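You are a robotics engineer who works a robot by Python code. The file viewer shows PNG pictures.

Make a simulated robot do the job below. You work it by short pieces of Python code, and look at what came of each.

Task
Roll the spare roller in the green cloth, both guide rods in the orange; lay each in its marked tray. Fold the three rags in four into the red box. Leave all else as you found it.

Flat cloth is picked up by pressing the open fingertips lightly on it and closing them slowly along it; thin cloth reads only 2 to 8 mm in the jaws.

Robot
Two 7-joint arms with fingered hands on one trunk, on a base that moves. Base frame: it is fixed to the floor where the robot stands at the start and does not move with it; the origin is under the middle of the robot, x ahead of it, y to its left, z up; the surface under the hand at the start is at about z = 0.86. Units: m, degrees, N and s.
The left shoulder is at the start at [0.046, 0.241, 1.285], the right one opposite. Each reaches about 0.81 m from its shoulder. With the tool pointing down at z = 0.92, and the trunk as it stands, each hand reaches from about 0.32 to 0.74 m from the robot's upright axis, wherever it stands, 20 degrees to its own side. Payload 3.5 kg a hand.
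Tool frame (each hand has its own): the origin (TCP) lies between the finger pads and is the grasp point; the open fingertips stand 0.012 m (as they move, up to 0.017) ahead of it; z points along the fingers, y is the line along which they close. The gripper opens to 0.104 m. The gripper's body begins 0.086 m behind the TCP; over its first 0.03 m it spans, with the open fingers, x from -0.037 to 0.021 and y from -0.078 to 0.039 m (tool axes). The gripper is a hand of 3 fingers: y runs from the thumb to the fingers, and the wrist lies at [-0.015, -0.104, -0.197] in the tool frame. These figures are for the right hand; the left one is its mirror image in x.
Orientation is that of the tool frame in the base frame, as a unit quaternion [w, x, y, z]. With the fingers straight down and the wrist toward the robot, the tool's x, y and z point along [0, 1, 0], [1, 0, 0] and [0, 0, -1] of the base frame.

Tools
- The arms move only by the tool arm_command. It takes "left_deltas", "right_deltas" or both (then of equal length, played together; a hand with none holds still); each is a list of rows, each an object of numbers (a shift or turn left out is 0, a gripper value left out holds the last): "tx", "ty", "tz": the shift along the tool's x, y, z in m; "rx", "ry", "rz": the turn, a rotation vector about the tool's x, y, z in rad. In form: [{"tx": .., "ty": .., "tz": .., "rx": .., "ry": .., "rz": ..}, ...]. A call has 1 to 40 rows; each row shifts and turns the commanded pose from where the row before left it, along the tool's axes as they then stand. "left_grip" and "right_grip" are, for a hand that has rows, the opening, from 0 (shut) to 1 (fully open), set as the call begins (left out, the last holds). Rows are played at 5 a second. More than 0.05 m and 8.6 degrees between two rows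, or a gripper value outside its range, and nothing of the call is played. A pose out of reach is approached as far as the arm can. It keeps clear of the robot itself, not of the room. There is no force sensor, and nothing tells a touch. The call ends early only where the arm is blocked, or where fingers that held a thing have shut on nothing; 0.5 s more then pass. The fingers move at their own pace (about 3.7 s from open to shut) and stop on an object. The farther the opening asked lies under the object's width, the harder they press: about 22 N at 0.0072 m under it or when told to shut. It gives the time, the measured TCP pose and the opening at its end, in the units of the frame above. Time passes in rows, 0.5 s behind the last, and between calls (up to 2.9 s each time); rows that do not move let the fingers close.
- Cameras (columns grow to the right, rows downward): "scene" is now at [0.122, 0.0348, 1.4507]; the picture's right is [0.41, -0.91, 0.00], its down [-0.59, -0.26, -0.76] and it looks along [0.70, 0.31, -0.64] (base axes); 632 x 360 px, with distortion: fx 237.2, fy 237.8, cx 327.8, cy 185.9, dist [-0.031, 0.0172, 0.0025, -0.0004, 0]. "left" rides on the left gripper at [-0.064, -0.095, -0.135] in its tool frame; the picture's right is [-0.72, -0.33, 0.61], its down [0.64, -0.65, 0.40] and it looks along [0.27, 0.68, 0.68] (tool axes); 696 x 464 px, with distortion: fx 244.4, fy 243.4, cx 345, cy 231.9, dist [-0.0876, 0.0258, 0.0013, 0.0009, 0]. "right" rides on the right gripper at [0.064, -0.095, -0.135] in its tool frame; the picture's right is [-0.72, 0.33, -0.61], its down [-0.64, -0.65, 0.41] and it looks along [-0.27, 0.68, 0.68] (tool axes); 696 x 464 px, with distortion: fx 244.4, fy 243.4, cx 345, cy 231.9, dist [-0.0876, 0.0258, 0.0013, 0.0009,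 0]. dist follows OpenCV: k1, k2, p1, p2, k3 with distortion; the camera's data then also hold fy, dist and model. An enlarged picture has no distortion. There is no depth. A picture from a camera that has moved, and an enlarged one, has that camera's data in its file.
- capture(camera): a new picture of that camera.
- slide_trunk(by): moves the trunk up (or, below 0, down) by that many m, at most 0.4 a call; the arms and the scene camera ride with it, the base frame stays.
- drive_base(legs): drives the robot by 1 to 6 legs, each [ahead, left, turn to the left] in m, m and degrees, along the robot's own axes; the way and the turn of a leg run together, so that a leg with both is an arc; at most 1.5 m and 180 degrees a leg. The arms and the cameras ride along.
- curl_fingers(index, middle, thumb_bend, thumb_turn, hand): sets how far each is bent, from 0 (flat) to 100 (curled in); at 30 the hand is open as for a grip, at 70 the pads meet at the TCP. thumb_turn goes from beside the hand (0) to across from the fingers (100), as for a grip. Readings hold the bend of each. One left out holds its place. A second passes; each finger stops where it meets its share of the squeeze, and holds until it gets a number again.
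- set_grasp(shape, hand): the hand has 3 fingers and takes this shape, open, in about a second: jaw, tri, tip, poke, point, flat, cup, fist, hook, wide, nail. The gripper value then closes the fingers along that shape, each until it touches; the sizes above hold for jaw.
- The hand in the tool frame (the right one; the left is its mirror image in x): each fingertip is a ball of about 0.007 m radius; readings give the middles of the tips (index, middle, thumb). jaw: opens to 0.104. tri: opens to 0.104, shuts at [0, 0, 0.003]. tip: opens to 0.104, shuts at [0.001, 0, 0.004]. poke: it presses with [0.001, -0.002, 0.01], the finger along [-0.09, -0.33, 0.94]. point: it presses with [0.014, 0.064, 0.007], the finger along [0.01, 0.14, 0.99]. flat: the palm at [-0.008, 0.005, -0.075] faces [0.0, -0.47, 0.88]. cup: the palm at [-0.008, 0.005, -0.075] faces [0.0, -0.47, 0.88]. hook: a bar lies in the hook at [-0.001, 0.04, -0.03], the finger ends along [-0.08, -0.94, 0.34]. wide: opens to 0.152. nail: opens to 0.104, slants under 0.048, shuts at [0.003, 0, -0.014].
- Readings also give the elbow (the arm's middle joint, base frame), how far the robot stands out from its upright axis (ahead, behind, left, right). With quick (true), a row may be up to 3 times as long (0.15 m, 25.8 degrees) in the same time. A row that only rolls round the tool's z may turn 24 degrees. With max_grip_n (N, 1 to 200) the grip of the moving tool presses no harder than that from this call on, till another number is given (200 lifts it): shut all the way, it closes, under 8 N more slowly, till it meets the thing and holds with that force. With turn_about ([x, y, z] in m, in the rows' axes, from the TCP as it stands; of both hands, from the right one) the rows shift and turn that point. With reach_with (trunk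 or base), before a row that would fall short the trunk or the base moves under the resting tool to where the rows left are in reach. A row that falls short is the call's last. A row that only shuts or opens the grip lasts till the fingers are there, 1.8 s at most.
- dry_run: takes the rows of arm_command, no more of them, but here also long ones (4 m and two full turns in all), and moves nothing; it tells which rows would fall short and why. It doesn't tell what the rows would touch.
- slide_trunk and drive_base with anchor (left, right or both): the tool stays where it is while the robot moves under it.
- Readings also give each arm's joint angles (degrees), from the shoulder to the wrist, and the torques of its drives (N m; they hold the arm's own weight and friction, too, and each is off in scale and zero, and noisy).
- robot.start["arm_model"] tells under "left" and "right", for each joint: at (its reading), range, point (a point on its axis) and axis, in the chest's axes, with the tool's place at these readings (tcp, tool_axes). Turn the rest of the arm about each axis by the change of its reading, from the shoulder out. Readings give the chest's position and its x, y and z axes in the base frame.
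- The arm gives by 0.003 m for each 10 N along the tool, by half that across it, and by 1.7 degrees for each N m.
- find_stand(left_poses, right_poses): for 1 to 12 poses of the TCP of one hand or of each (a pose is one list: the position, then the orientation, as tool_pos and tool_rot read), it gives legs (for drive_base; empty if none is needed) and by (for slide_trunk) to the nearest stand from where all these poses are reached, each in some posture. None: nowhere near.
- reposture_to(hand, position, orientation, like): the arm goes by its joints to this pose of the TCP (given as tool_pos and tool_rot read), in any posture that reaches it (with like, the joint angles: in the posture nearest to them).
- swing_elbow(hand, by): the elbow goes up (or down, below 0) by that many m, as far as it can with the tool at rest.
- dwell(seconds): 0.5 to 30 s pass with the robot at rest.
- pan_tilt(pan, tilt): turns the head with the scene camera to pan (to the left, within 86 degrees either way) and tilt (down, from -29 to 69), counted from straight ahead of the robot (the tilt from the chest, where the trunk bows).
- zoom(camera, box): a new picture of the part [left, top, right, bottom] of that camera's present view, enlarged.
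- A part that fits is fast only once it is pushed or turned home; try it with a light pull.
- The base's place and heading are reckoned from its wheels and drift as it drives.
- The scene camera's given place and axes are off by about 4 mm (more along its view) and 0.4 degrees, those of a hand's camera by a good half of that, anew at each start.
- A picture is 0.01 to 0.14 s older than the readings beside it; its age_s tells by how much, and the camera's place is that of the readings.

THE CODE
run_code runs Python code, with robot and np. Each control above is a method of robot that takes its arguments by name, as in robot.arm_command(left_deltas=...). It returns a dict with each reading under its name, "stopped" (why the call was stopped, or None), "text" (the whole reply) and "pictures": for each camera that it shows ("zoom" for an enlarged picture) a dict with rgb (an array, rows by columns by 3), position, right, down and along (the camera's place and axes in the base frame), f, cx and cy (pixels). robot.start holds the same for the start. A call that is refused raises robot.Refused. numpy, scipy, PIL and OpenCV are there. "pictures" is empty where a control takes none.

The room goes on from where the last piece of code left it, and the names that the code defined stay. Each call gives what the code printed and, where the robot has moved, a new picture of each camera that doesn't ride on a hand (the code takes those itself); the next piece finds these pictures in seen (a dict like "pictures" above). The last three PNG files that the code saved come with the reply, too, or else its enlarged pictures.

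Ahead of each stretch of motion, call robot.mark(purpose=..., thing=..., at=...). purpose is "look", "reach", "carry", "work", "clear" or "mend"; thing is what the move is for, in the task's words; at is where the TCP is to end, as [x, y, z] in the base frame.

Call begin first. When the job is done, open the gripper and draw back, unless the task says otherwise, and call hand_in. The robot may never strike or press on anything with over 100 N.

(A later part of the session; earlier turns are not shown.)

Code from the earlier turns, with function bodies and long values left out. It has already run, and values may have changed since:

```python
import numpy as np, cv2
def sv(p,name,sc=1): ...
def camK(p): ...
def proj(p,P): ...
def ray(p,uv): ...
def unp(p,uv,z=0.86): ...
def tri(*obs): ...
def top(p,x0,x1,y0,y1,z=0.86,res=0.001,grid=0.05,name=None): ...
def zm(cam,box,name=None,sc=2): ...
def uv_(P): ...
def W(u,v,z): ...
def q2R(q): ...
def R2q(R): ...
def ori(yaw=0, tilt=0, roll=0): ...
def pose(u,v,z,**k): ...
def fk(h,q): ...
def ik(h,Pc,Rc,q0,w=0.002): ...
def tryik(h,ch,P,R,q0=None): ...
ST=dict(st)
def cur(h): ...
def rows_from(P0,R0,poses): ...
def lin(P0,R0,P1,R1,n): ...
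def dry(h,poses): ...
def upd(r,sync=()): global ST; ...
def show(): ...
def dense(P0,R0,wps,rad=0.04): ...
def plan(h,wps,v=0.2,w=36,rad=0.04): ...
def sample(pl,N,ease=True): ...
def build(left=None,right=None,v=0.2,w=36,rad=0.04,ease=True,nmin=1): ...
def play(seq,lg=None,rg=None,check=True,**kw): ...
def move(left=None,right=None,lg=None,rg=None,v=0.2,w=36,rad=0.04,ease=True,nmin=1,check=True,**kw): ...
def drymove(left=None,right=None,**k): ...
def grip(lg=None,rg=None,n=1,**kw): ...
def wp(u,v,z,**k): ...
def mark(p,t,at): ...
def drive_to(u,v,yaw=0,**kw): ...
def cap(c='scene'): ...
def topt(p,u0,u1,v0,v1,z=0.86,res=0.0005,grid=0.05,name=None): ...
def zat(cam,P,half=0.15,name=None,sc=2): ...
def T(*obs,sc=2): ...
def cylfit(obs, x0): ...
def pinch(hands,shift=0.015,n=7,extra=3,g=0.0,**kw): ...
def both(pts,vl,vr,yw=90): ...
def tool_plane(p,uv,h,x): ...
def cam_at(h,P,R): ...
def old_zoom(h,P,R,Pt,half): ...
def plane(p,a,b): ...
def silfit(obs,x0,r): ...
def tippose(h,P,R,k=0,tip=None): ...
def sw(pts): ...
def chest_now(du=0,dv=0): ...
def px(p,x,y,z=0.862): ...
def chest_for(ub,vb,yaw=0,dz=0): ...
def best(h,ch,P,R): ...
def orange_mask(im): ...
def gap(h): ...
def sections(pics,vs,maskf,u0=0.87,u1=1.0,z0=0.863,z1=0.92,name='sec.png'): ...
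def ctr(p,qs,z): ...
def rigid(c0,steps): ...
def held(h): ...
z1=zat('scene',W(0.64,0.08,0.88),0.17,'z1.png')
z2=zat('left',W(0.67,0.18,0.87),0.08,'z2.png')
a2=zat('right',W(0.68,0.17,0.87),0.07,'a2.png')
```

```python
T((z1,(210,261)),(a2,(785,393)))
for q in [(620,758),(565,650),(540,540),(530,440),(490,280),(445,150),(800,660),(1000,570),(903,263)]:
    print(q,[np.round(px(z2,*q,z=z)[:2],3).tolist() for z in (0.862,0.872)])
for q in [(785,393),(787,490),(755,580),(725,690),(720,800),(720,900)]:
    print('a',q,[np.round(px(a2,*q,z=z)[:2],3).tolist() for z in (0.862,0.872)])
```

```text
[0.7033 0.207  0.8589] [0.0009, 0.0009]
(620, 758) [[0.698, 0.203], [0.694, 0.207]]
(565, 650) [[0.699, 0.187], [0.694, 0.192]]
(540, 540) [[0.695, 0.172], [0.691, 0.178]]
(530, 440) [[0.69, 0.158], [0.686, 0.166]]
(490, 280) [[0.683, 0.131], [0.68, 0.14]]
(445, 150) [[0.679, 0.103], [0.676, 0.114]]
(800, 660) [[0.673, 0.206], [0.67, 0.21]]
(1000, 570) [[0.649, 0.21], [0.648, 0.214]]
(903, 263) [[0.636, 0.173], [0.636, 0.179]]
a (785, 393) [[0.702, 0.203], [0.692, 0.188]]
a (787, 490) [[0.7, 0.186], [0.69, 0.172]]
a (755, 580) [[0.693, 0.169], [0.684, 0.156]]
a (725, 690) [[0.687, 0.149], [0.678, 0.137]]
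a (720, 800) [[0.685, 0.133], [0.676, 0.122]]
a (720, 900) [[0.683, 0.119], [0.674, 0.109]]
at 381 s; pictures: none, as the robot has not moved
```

```python
mark('mend','orange cloth',W(0.684,0.174,0.870))
move(left=[wp(0.684,0.174,0.884,yaw=-92),wp(0.684,0.174,0.8698,yaw=-93)],v=0.06,rad=0.006)
print(gap('left'))
pinch(['left'],0.012,n=7,extra=2)
show(); print(held('left'),held('right'))
z1=zat('scene',W(0.64,0.08,0.88),0.17,'z1.png')
z2=zat('left',W(0.67,0.18,0.87),0.08,'z2.png')
a2=zat('right',W(0.68,0.17,0.87),0.07,'a2.png')
```

```text
-0.0022999999999999687
left uvz [0.6832 0.1621 0.8727] cmd-meas [ 0.0002 -0.0001 -0.0029] dang 0.2 open 0.0 jaw q [83, 20, -77, 56, 107, -70, -65] elb [0.46 0.4  1.09]
right uvz [ 0.634  -0.011   0.8991] cmd-meas [ 0.001   0.     -0.0001] dang 0.3 open 0.0 jaw q [84, 39, -82, 98, 80, -54, -3] elb [ 0.42 -0.33  1.1 ]
base [0.0984 0.0851] -8.6 chest z 1.1659 t 385.1
(0.0148, 0.0125, 0.0095) (0.0112, 0.0068, 0.0043)
at 385 s; pictures: scene, z1.png, z2.png, a2.png
```

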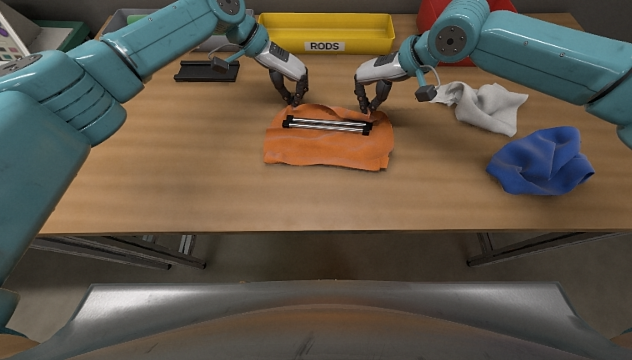

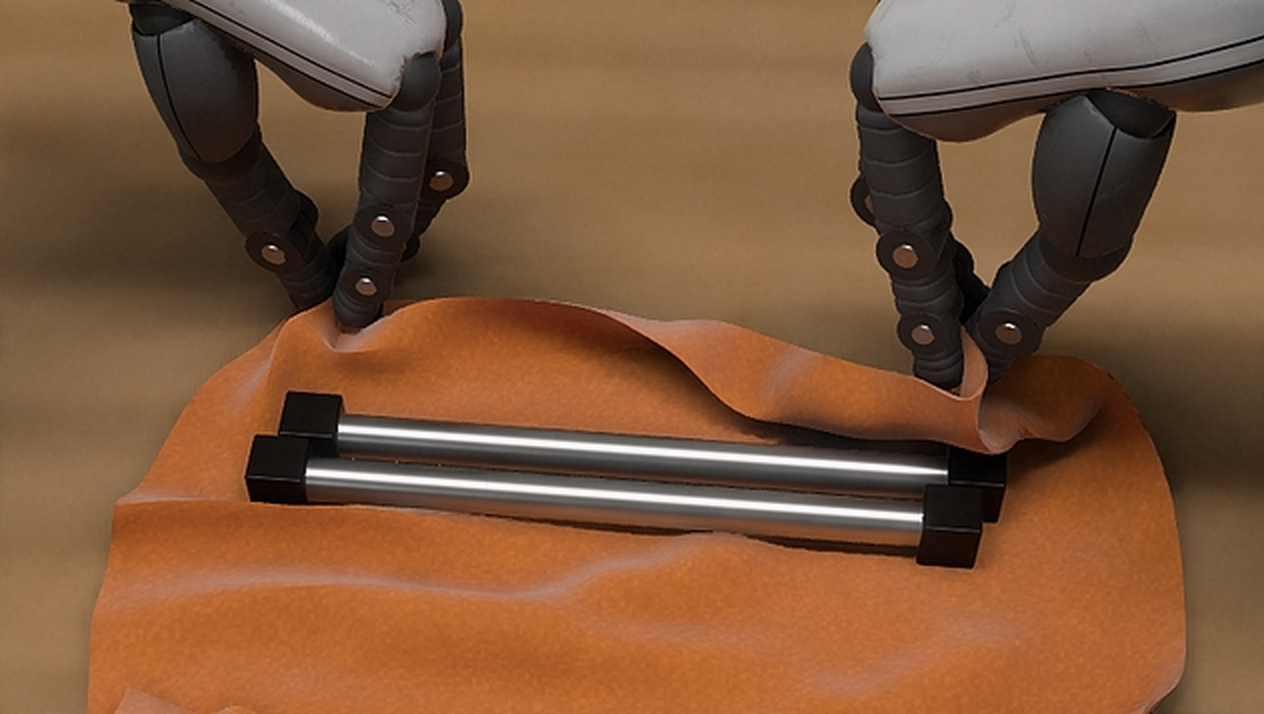

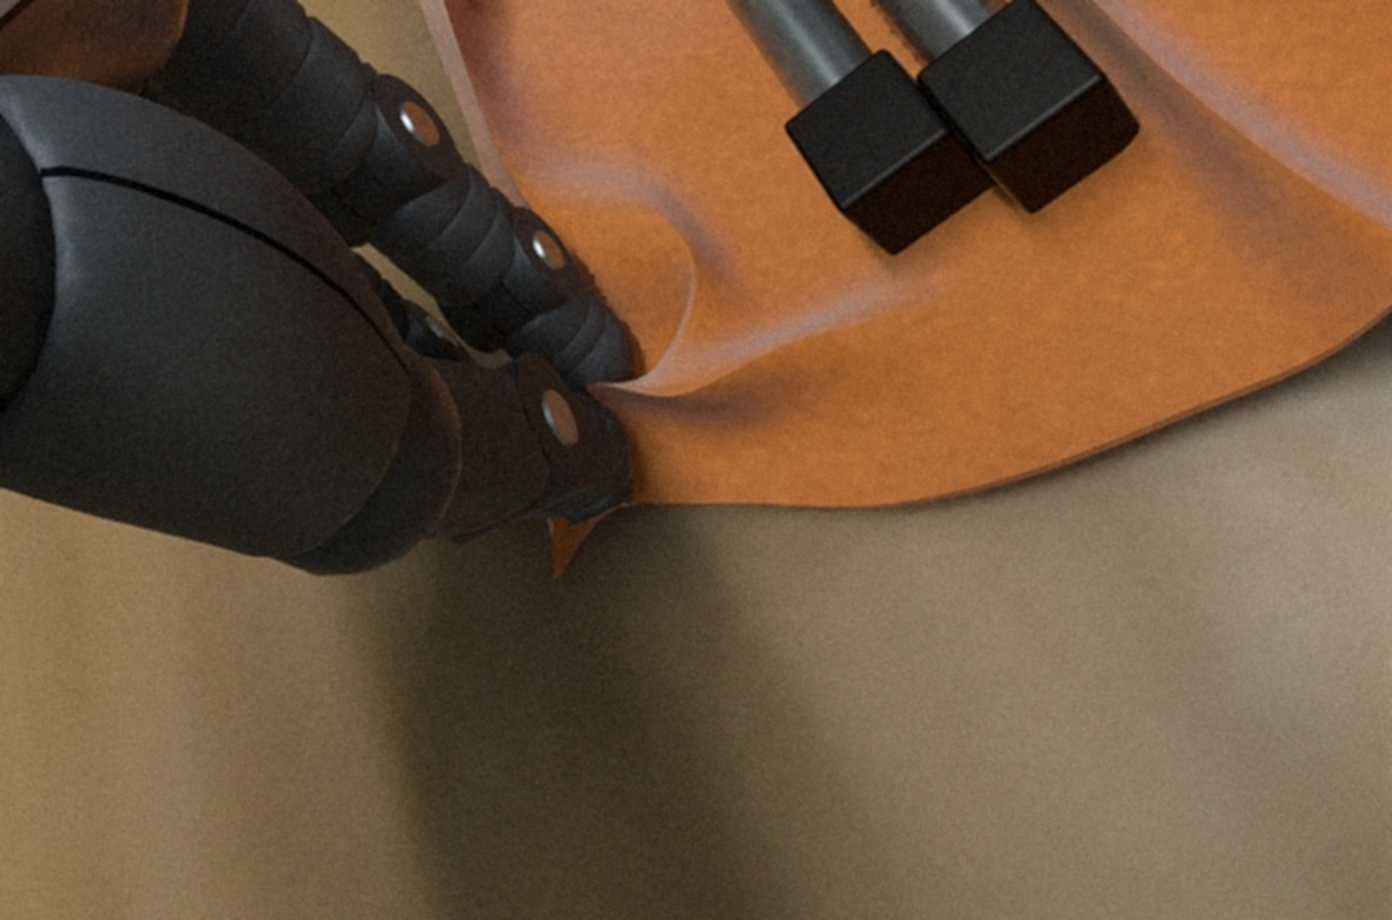

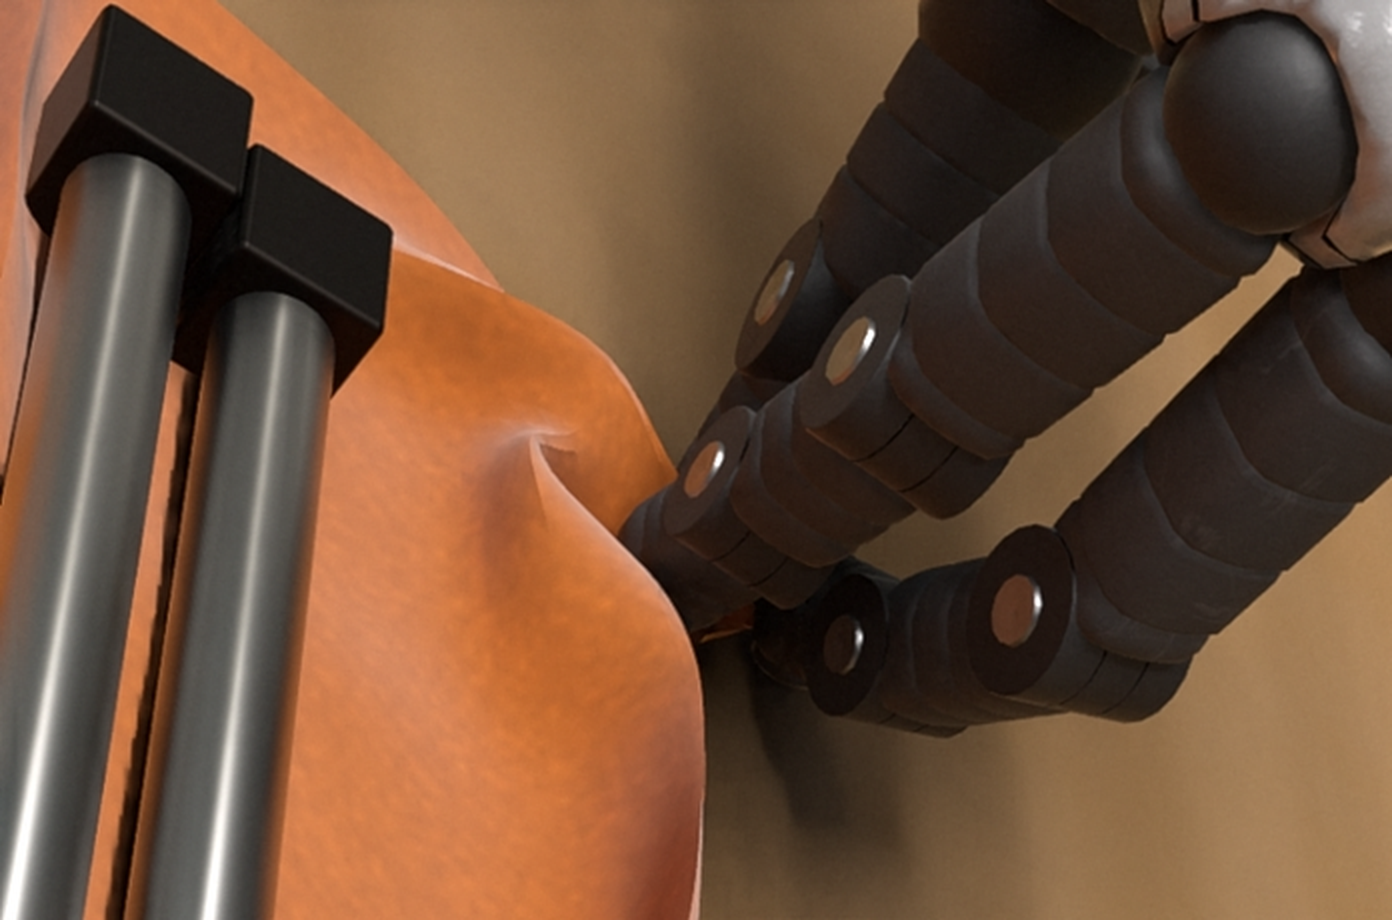

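```python
mark('work','orange cloth',W(0.603,0.163,0.892))
L=[wp(0.675,0.163,0.893,yaw=-90,roll=8),wp(0.648,0.163,0.908,yaw=-90,roll=24),wp(0.618,0.163,0.900,yaw=-90,roll=42),wp(0.603,0.163,0.893,yaw=-90,roll=50)]
R=[wp(0.636,-0.022,0.908,yaw=52,tilt=2),wp(0.622,-0.032,0.912,yaw=40,tilt=7),wp(0.597,-0.036,0.902,yaw=28,tilt=13),wp(0.580,-0.037,0.888,yaw=22,tilt=18)]
move(left=L,right=R,v=0.07,w=28,rad=0.012)
show(); print(held('left'),held('right'))
z1=zat('scene',W(0.61,0.08,0.88),0.17,'z1.png')
z2=zat('left',W(0.61,0.15,0.88),0.08,'z2.png')
z3=zat('right',W(0.61,0.03,0.88),0.12,'z3.png')
```

```text
left uvz [0.6027 0.1634 0.8936] cmd-meas [ 0.0003 -0.0004 -0.0006] dang 0.2 open 0.0 jaw q [66, 49, -80, 125, 23, -42, -14] elb [0.36 0.53 1.05]
right uvz [ 0.5788 -0.0373  0.8882] cmd-meas [ 0.0012  0.0003 -0.0002] dang 0.1 open 0.0 jaw q [64, 52, -78, 132, 14, -64, 67] elb [ 0.35 -0.38  1.05]
base [0.0984 0.0851] -8.6 chest z 1.1663 t 388.3
(0.0135, 0.0112, 0.0068) (0.0112, 0.0068, 0.0043)
at 388 s; pictures: scene, z1.png, z2.png, z3.png
```

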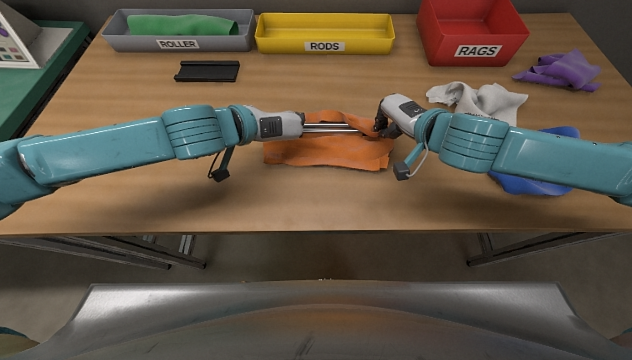

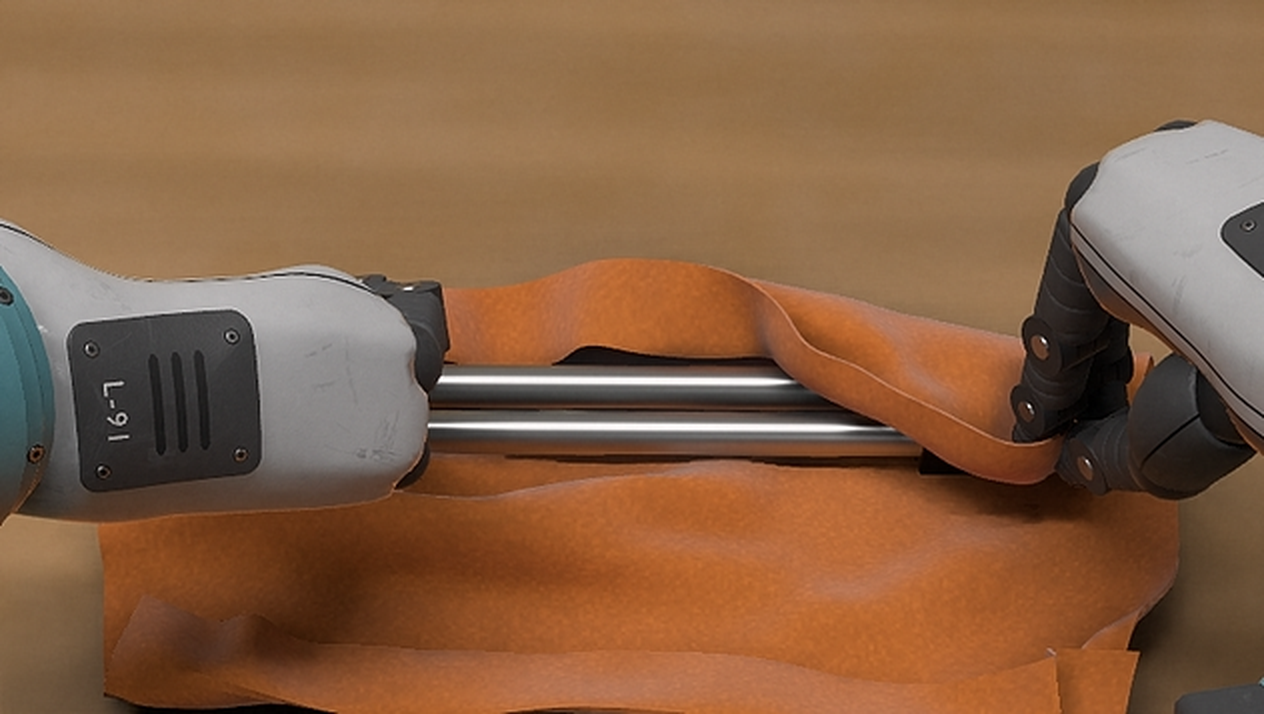

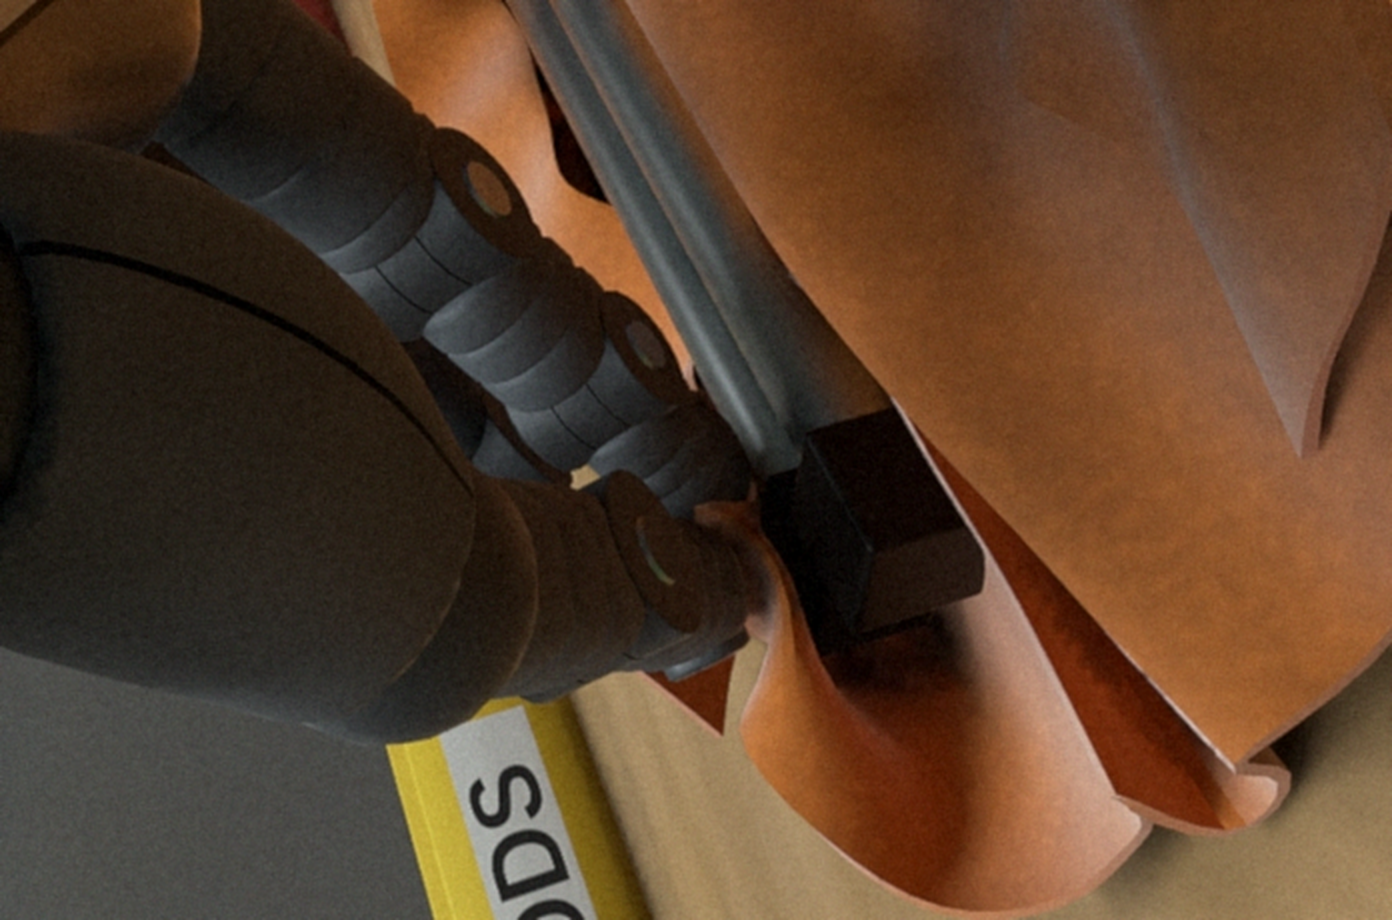

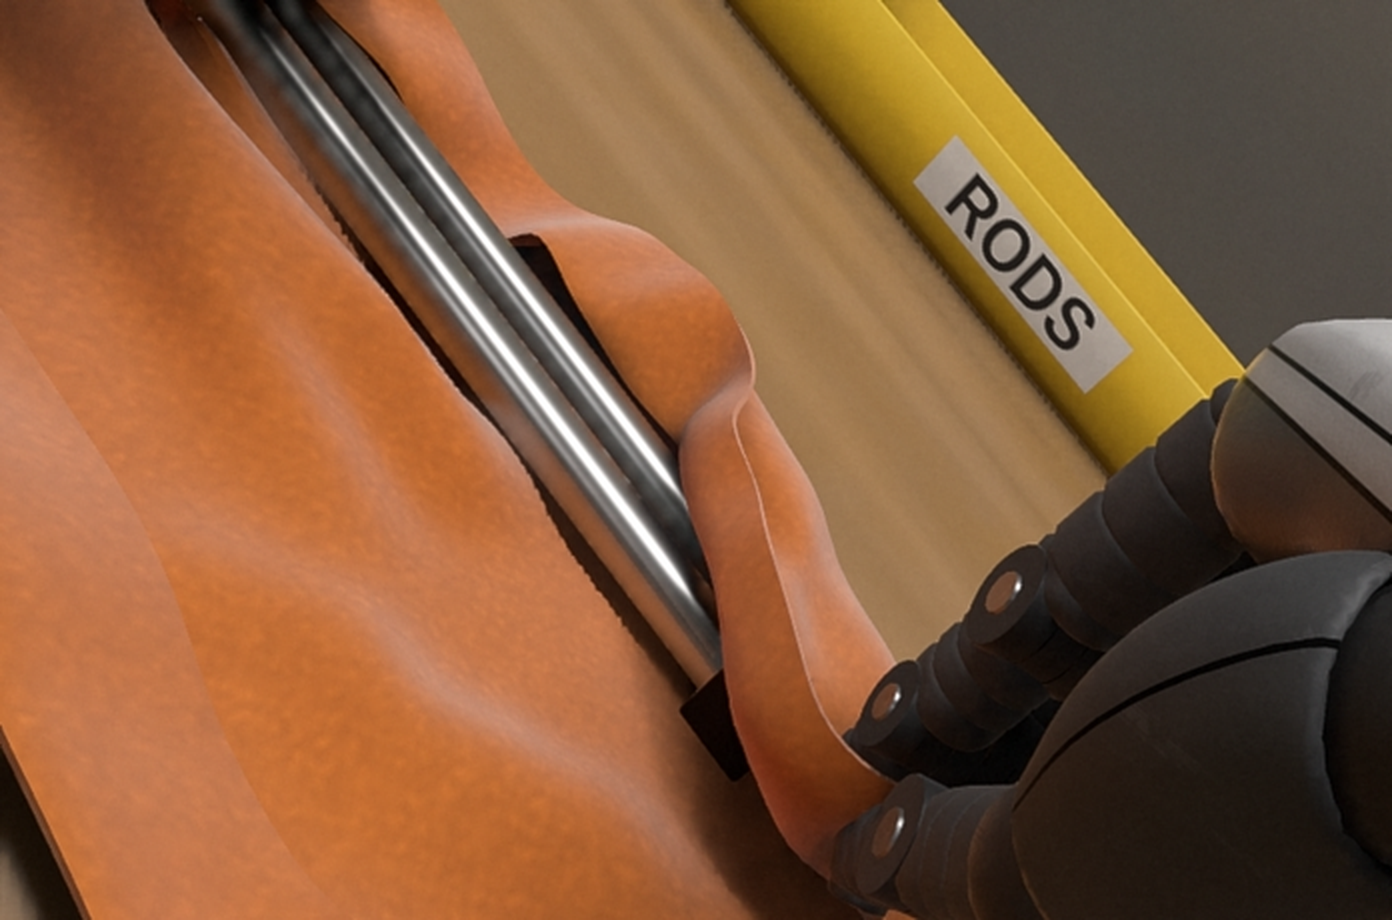

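```python
mark('mend','orange cloth',W(0.722,0.165,0.876))
r=robot.drive_base(legs=[[0.04,0,0]]); upd(r,sync=('left','right')); print(r['stopped'])
L=[wp(0.68,0.165,0.890,yaw=-90,roll=22),wp(0.722,0.165,0.877,yaw=-90,roll=0)]
R=[wp(0.675,-0.046,0.892,yaw=30,tilt=4),wp(0.727,-0.05,0.877,yaw=35,tilt=-10)]
move(left=L,right=R,v=0.08,w=32,rad=0.012)
show(); print(held('left'),held('right'))
z1=zat('scene',W(0.62,0.08,0.87),0.21,'z1.png')
ps=cap('scene'); topt(ps,0.44,0.78,-0.12,0.28,z=0.862,name='t.png')
```

```text
None
left uvz [0.7216 0.164  0.8778] cmd-meas [ 0.0004  0.001  -0.0008] dang 0.4 open 0.0 jaw q [84, 23, -80, 61, 108, -66, -60] elb [0.5  0.41 1.1 ]
right uvz [ 0.7262 -0.0496  0.8782] cmd-meas [ 0.0008 -0.0004 -0.0012] dang 0.3 open 0.0 jaw q [85, 33, -82, 84, 70, -63, 18] elb [ 0.48 -0.3   1.1 ]
base [0.1382 0.0785] -8.7 chest z 1.1668 t 392.0
(0.0135, 0.0108, 0.0076) (0.0095, 0.0046, 0.0027)
at 392 s; pictures: scene, z1.png, t.png
```

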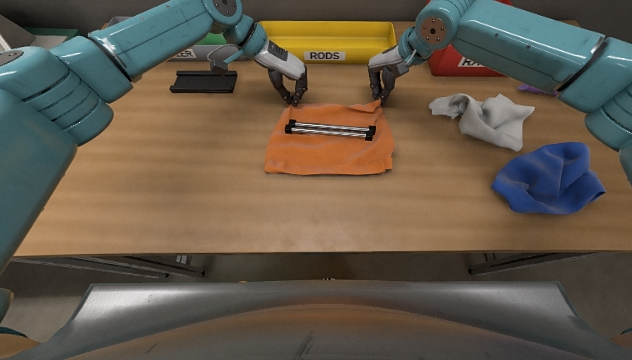

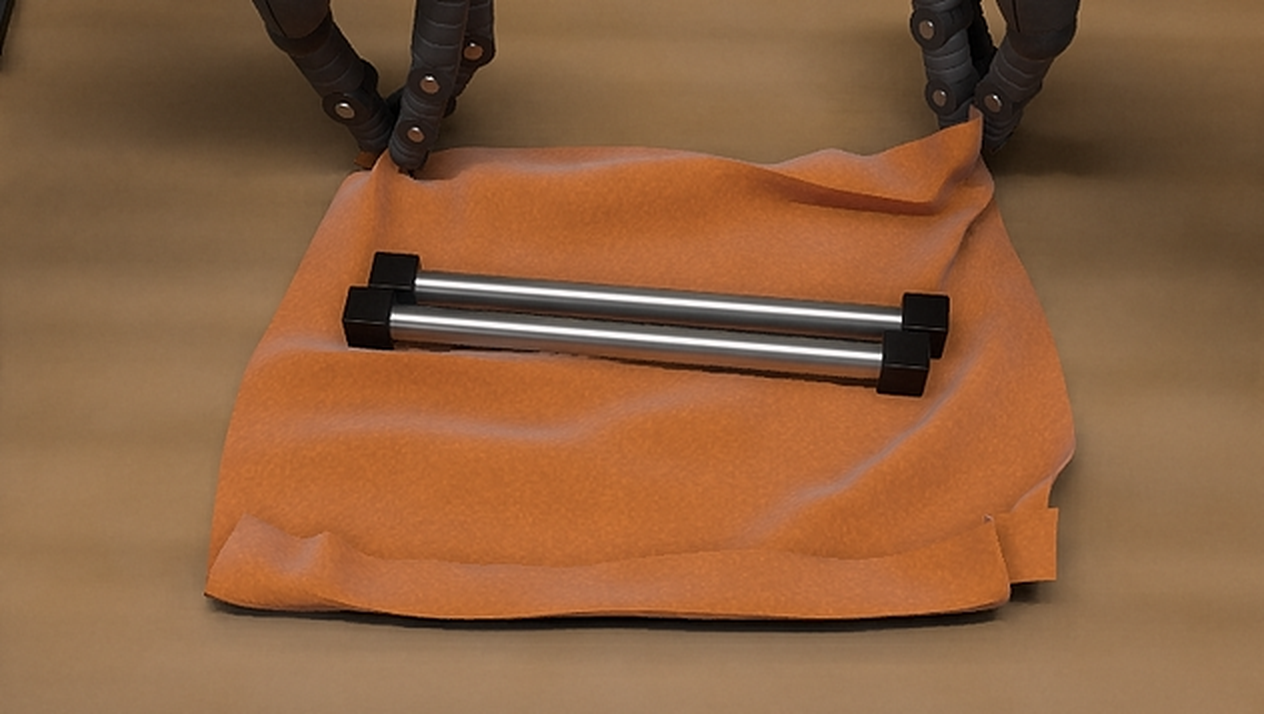

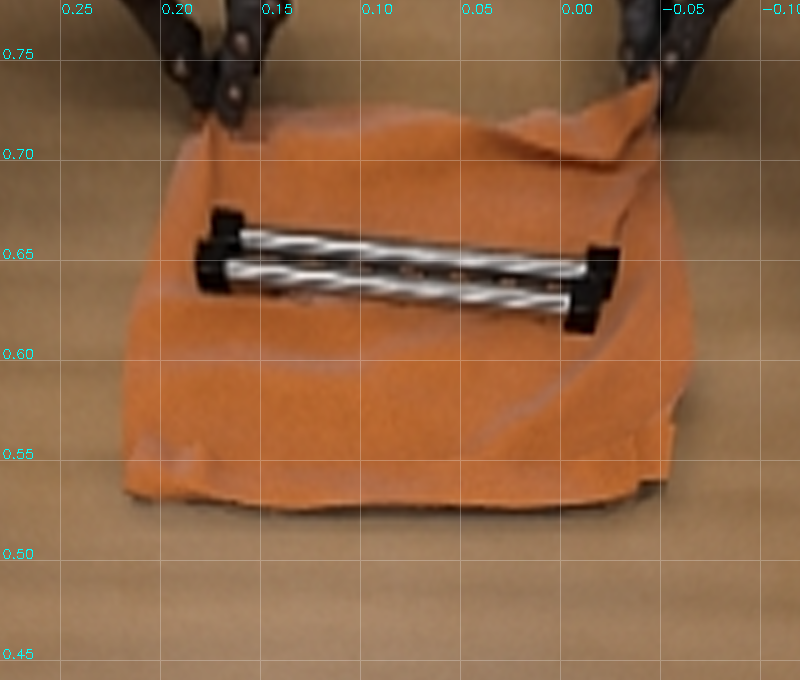

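```python
for q in [(374,252),(419,254),(348,287),(344,318),(390,321),(903,293),(948,295),(884,331),(882,362),(928,365)]:
    print(q,np.round(px(z1,*q,z=0.877),4))
z2=zat('left',W(0.68,0.17,0.87),0.08,'z2.png')
z3=zat('right',W(0.69,-0.03,0.875),0.08,'z3.png')
```

```text
(374, 252) [0.6618 0.1704 0.877 ]
(419, 254) [0.661  0.1548 0.877 ]
(348, 287) [0.6464 0.1781 0.877 ]
(344, 318) [0.6331 0.1784 0.877 ]
(390, 321) [0.6319 0.1628 0.877 ]
(903, 293) [ 0.644  -0.0111  0.877 ]
(948, 295) [ 0.6432 -0.0264  0.877 ]
(884, 331) [ 0.6278 -0.0035  0.877 ]
(882, 362) [ 0.6149 -0.0019  0.877 ]
(928, 365) [ 0.6137 -0.0171  0.877 ]
at 392 s; pictures: z2.png, z3.png
```

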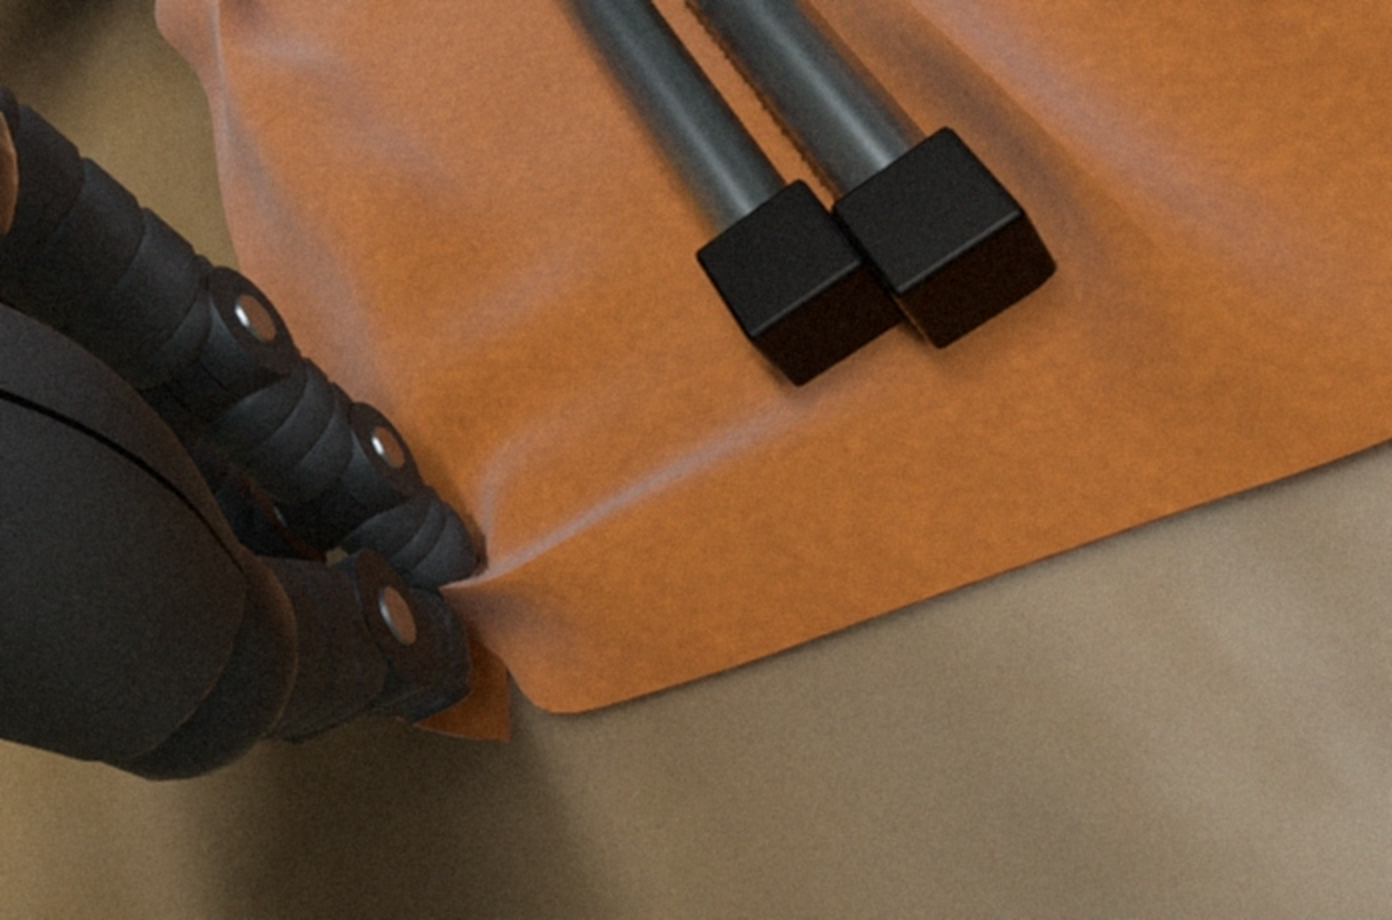

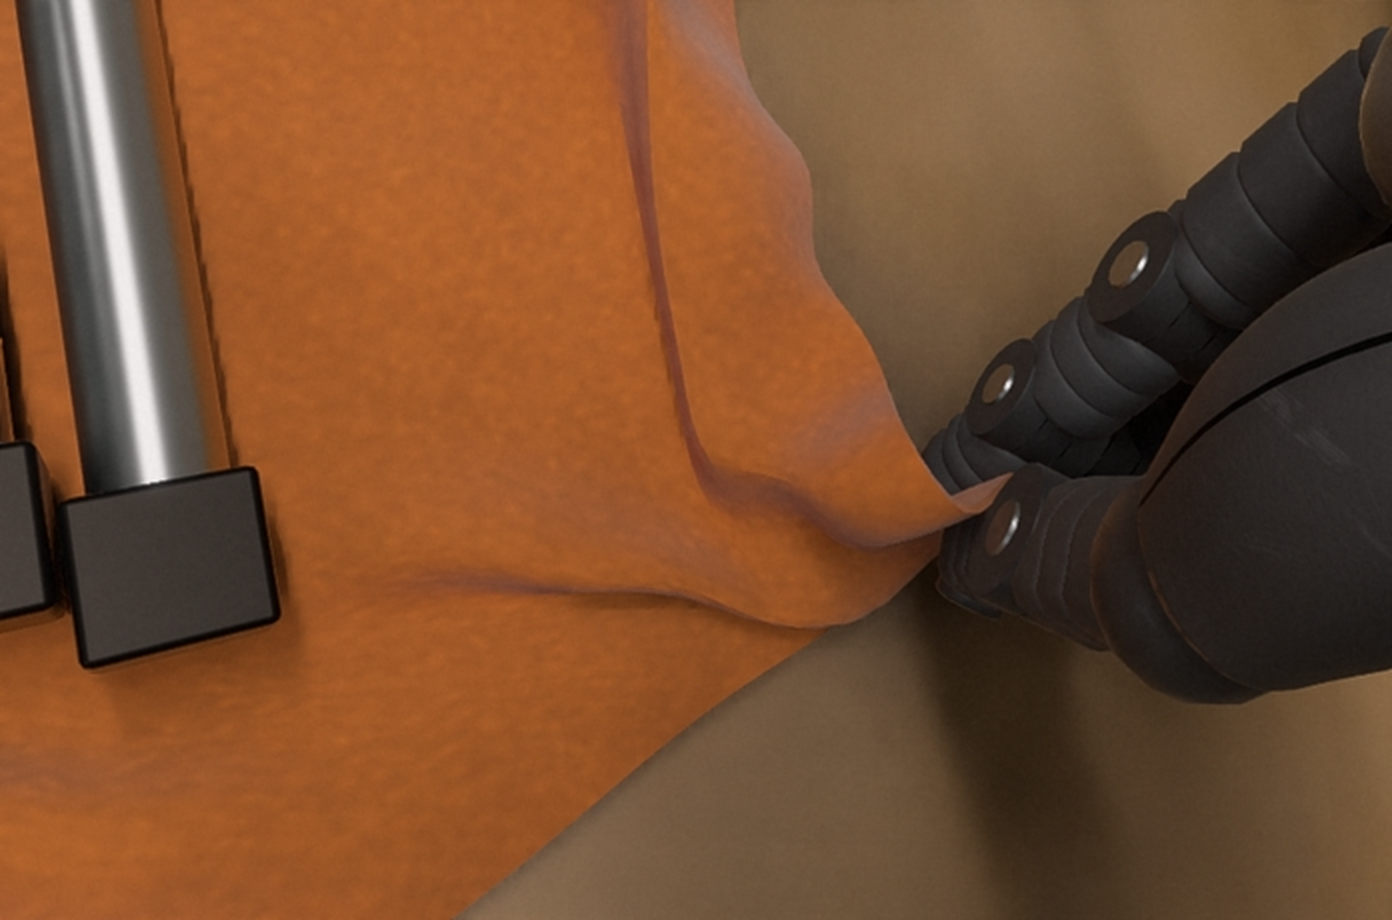

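```python
mark('mend','guide rods',W(0.647,0.1665,0.895))
move(left=[wp(0.723,0.168,0.8722,yaw=-90)],v=0.05)
move(left=[wp(0.727,0.183,0.8722,yaw=-90)],v=0.02,lg=0.28,nmin=4)
move(left=[wp(0.725,0.185,0.895,yaw=-85),wp(0.68,0.175,0.915,yaw=-50)],v=0.12,rad=0.015)
upd(robot.set_grasp(shape='tip',hand='left'))
move(left=[wp(0.647,0.1665,0.912,yaw=-11),wp(0.647,0.1665,0.897,yaw=-11)],lg=0.45,v=0.08,rad=0.01,nmin=9)
show(); print(ST['left_fingertips'], held('right'))
z1=zat('scene',W(0.64,0.08,0.87),0.19,'z1.png')
z2=zat('left',W(0.66,0.165,0.875),0.07,'z2.png')
```

```text
left uvz [0.6474 0.1665 0.8975] cmd-meas [-0.0004  0.     -0.0005] dang 0.4 open 0.0462 tip q [89, 35, -92, 116, 43, -75, 76] elb [0.48 0.47 1.12]
right uvz [ 0.7261 -0.0497  0.8778] cmd-meas [ 0.0009 -0.0003 -0.0008] dang 0.4 open 0.0 jaw q [85, 33, -82, 84, 70, -63, 18] elb [ 0.48 -0.3   1.1 ]
base [0.1382 0.0785] -8.7 chest z 1.1664 t 399.2
[[-0.0005, 0.0302, 0.0042], [0.0088, -0.0041, -0.047], [0.0004, -0.0308, 0.003]] (0.0108, 0.0056, 0.0037)
at 399 s; pictures: scene, z1.png, z2.png
```

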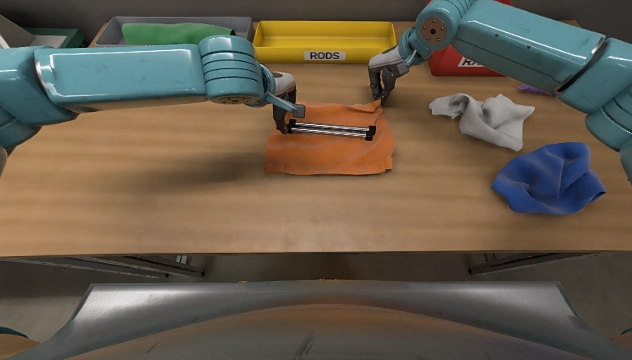

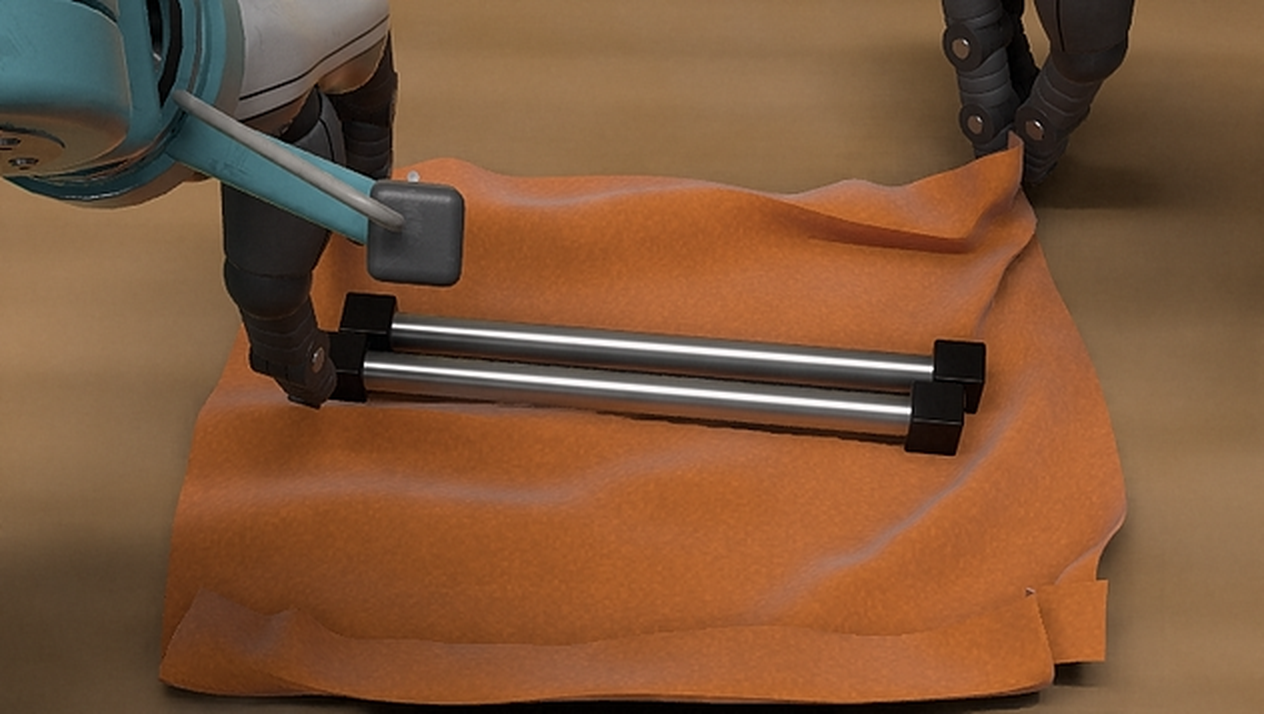

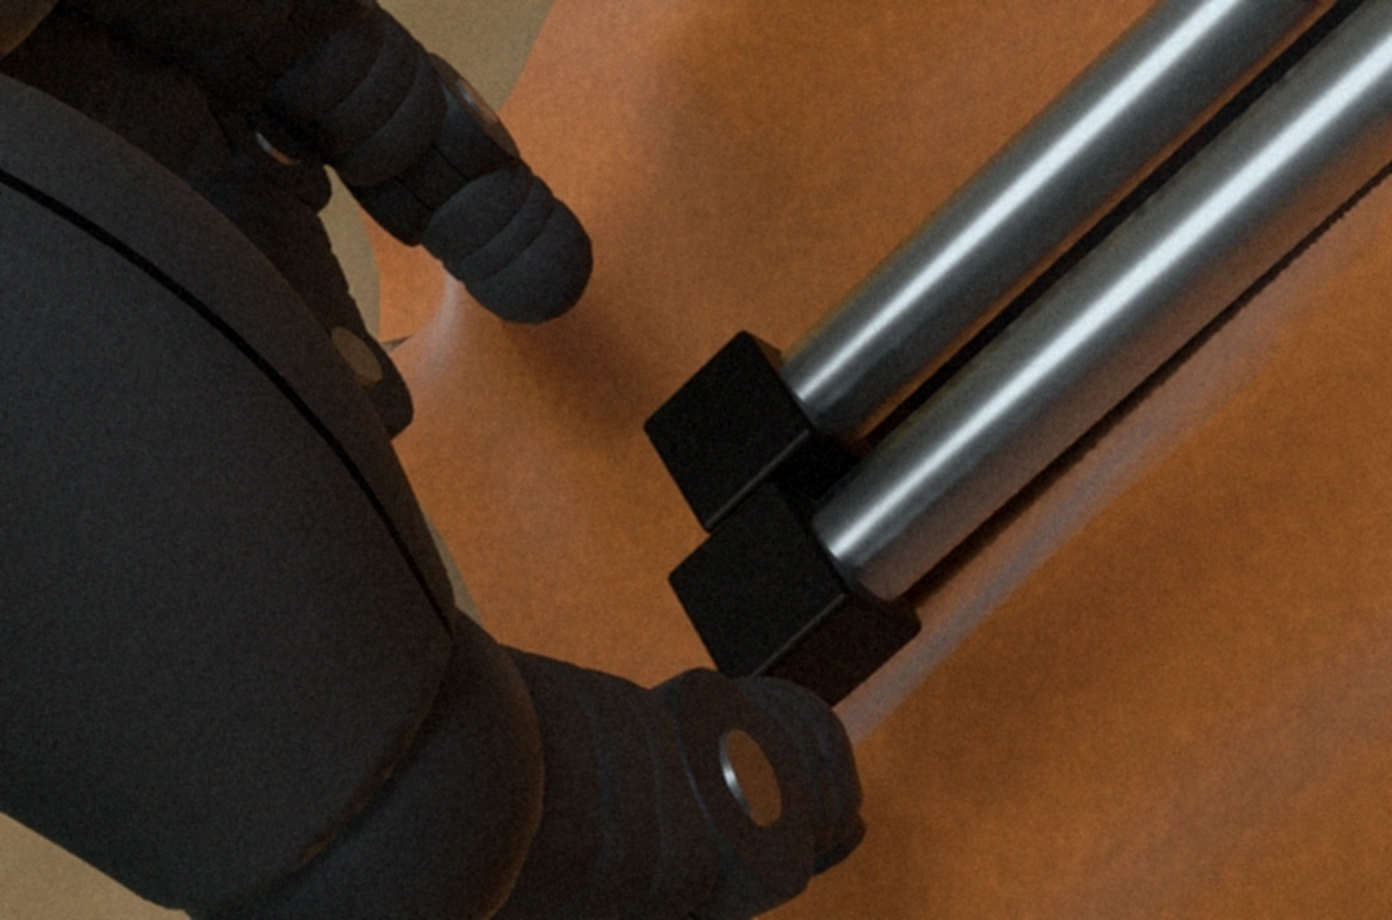

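```python
for q in [(745,332),(645,427),(708,530),(812,428),(668,578),(845,593)]:
    print(q,np.round(px(z2,*q,z=0.877),4))
for q in [(920,625),(832,705)]:
    print(q,np.round(px(z2,*q,z=0.862),4))
for q in [(880,700),(980,610)]:
    print(q,np.round(px(z2,*q,z=0.868),4))
a2=zat('right',W(0.63,0.17,0.87),0.06,'a2.png')
```

```text
(745, 332) [0.6644 0.1517 0.877 ]
(645, 427) [0.6659 0.1667 0.877 ]
(708, 530) [0.6511 0.1681 0.877 ]
(812, 428) [0.6501 0.1531 0.877 ]
(668, 578) [0.6508 0.1745 0.877 ]
(845, 593) [0.6349 0.1612 0.877 ]
(920, 625) [0.6353 0.1611 0.862 ]
(832, 705) [0.6364 0.1733 0.862 ]
(880, 700) [0.6297 0.1675 0.868 ]
(980, 610) [0.6285 0.1543 0.868 ]
at 399 s; pictures: a2.png
```

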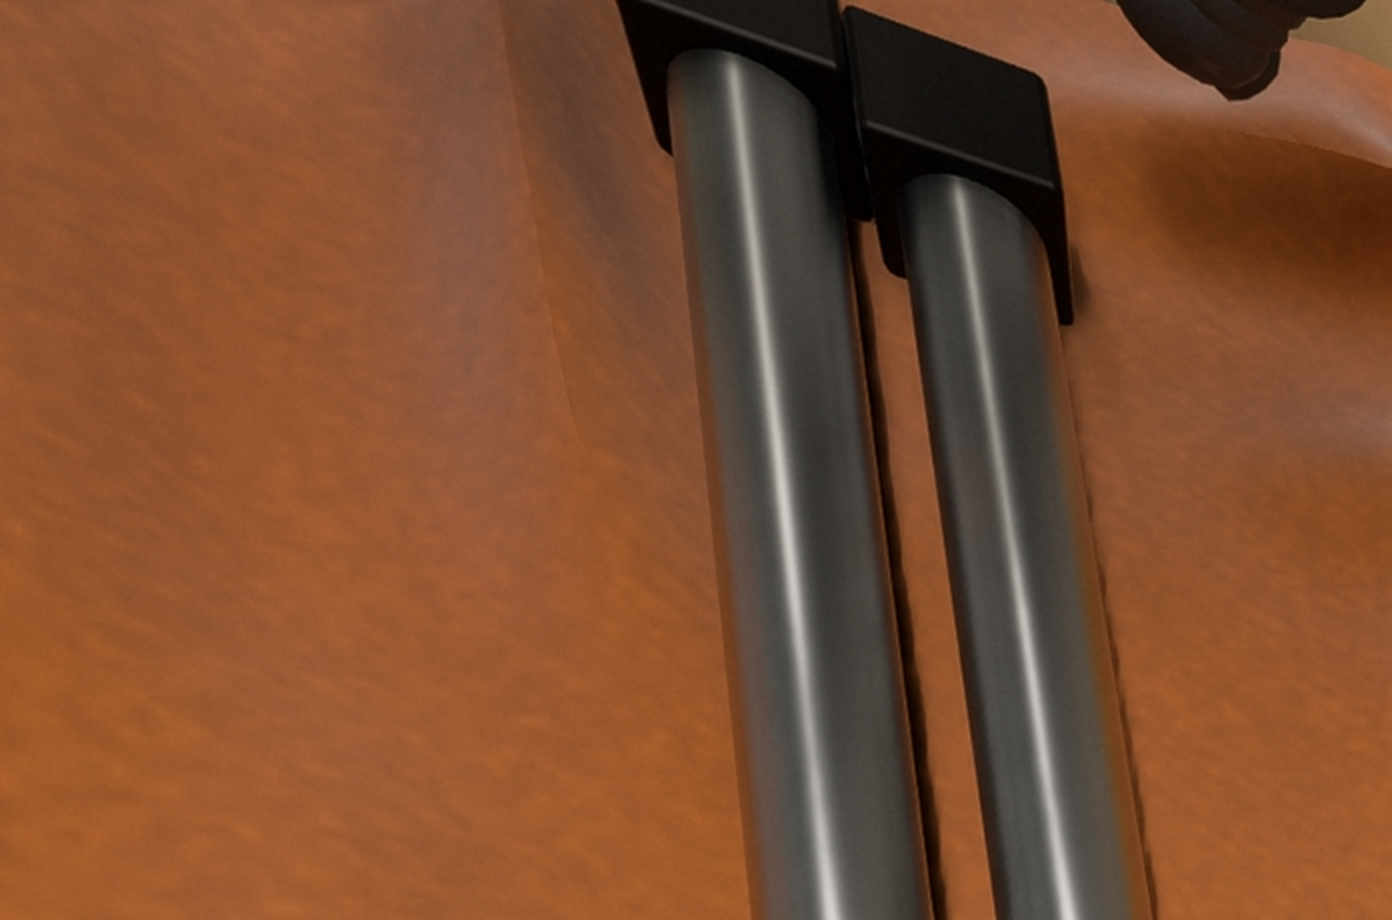

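```python
mark('mend','guide rods',W(0.621,0.165,0.876))
move(left=[wp(0.650,0.164,0.888,yaw=-11),wp(0.650,0.164,0.8752,yaw=-11)],lg=0.38,v=0.05,rad=0.004)
print(gap('left'))
grip(lg=0.0,n=2,max_grip_n=10)
print(ST['left_opening'] if 'left_opening' in ST else [k for k in ST], ST['left_fingertips'])
ft=np.array(ST['left_fingertips']); sp=ft[0,1]-ft[2,1]; print('span',sp)
if 0.037<sp<0.05:
    move(left=[wp(0.649,0.164,0.885,yaw=-11),wp(0.622,0.165,0.885,yaw=-2),wp(0.621,0.165,0.8754,yaw=-1.5)],v=0.05,rad=0.005)
    print(gap('left'),ST['left_fingertips'])
show()
z1=zat('scene',W(0.64,0.08,0.87),0.19,'z1.png')
z2=zat('left',W(0.64,0.165,0.875),0.08,'z2.png')
```

```text
9.999999999998899e-05
0.0253 [[0.0, 0.0213, 0.0039], [0.009, -0.0025, -0.0579], [0.0, -0.0211, 0.0029]]
span 0.0424
-0.000300000000000078 [[0.0, 0.0213, 0.0039], [0.009, -0.0025, -0.0579], [0.0, -0.0211, 0.0029]]
left uvz [0.6215 0.1647 0.8757] cmd-meas [-0.0005  0.0003 -0.0003] dang 0.5 open 0.0253 tip q [86, 32, -93, 120, 37, -85, 90] elb [0.48 0.46 1.1 ]
right uvz [ 0.7262 -0.0498  0.8778] cmd-meas [ 0.0008 -0.0002 -0.0008] dang 0.4 open 0.0 jaw q [85, 33, -82, 85, 70, -63, 18] elb [ 0.48 -0.3   1.1 ]
base [0.1382 0.0785] -8.7 chest z 1.1657 t 407.7
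at 409 s; pictures: scene, z1.png, z2.png
```

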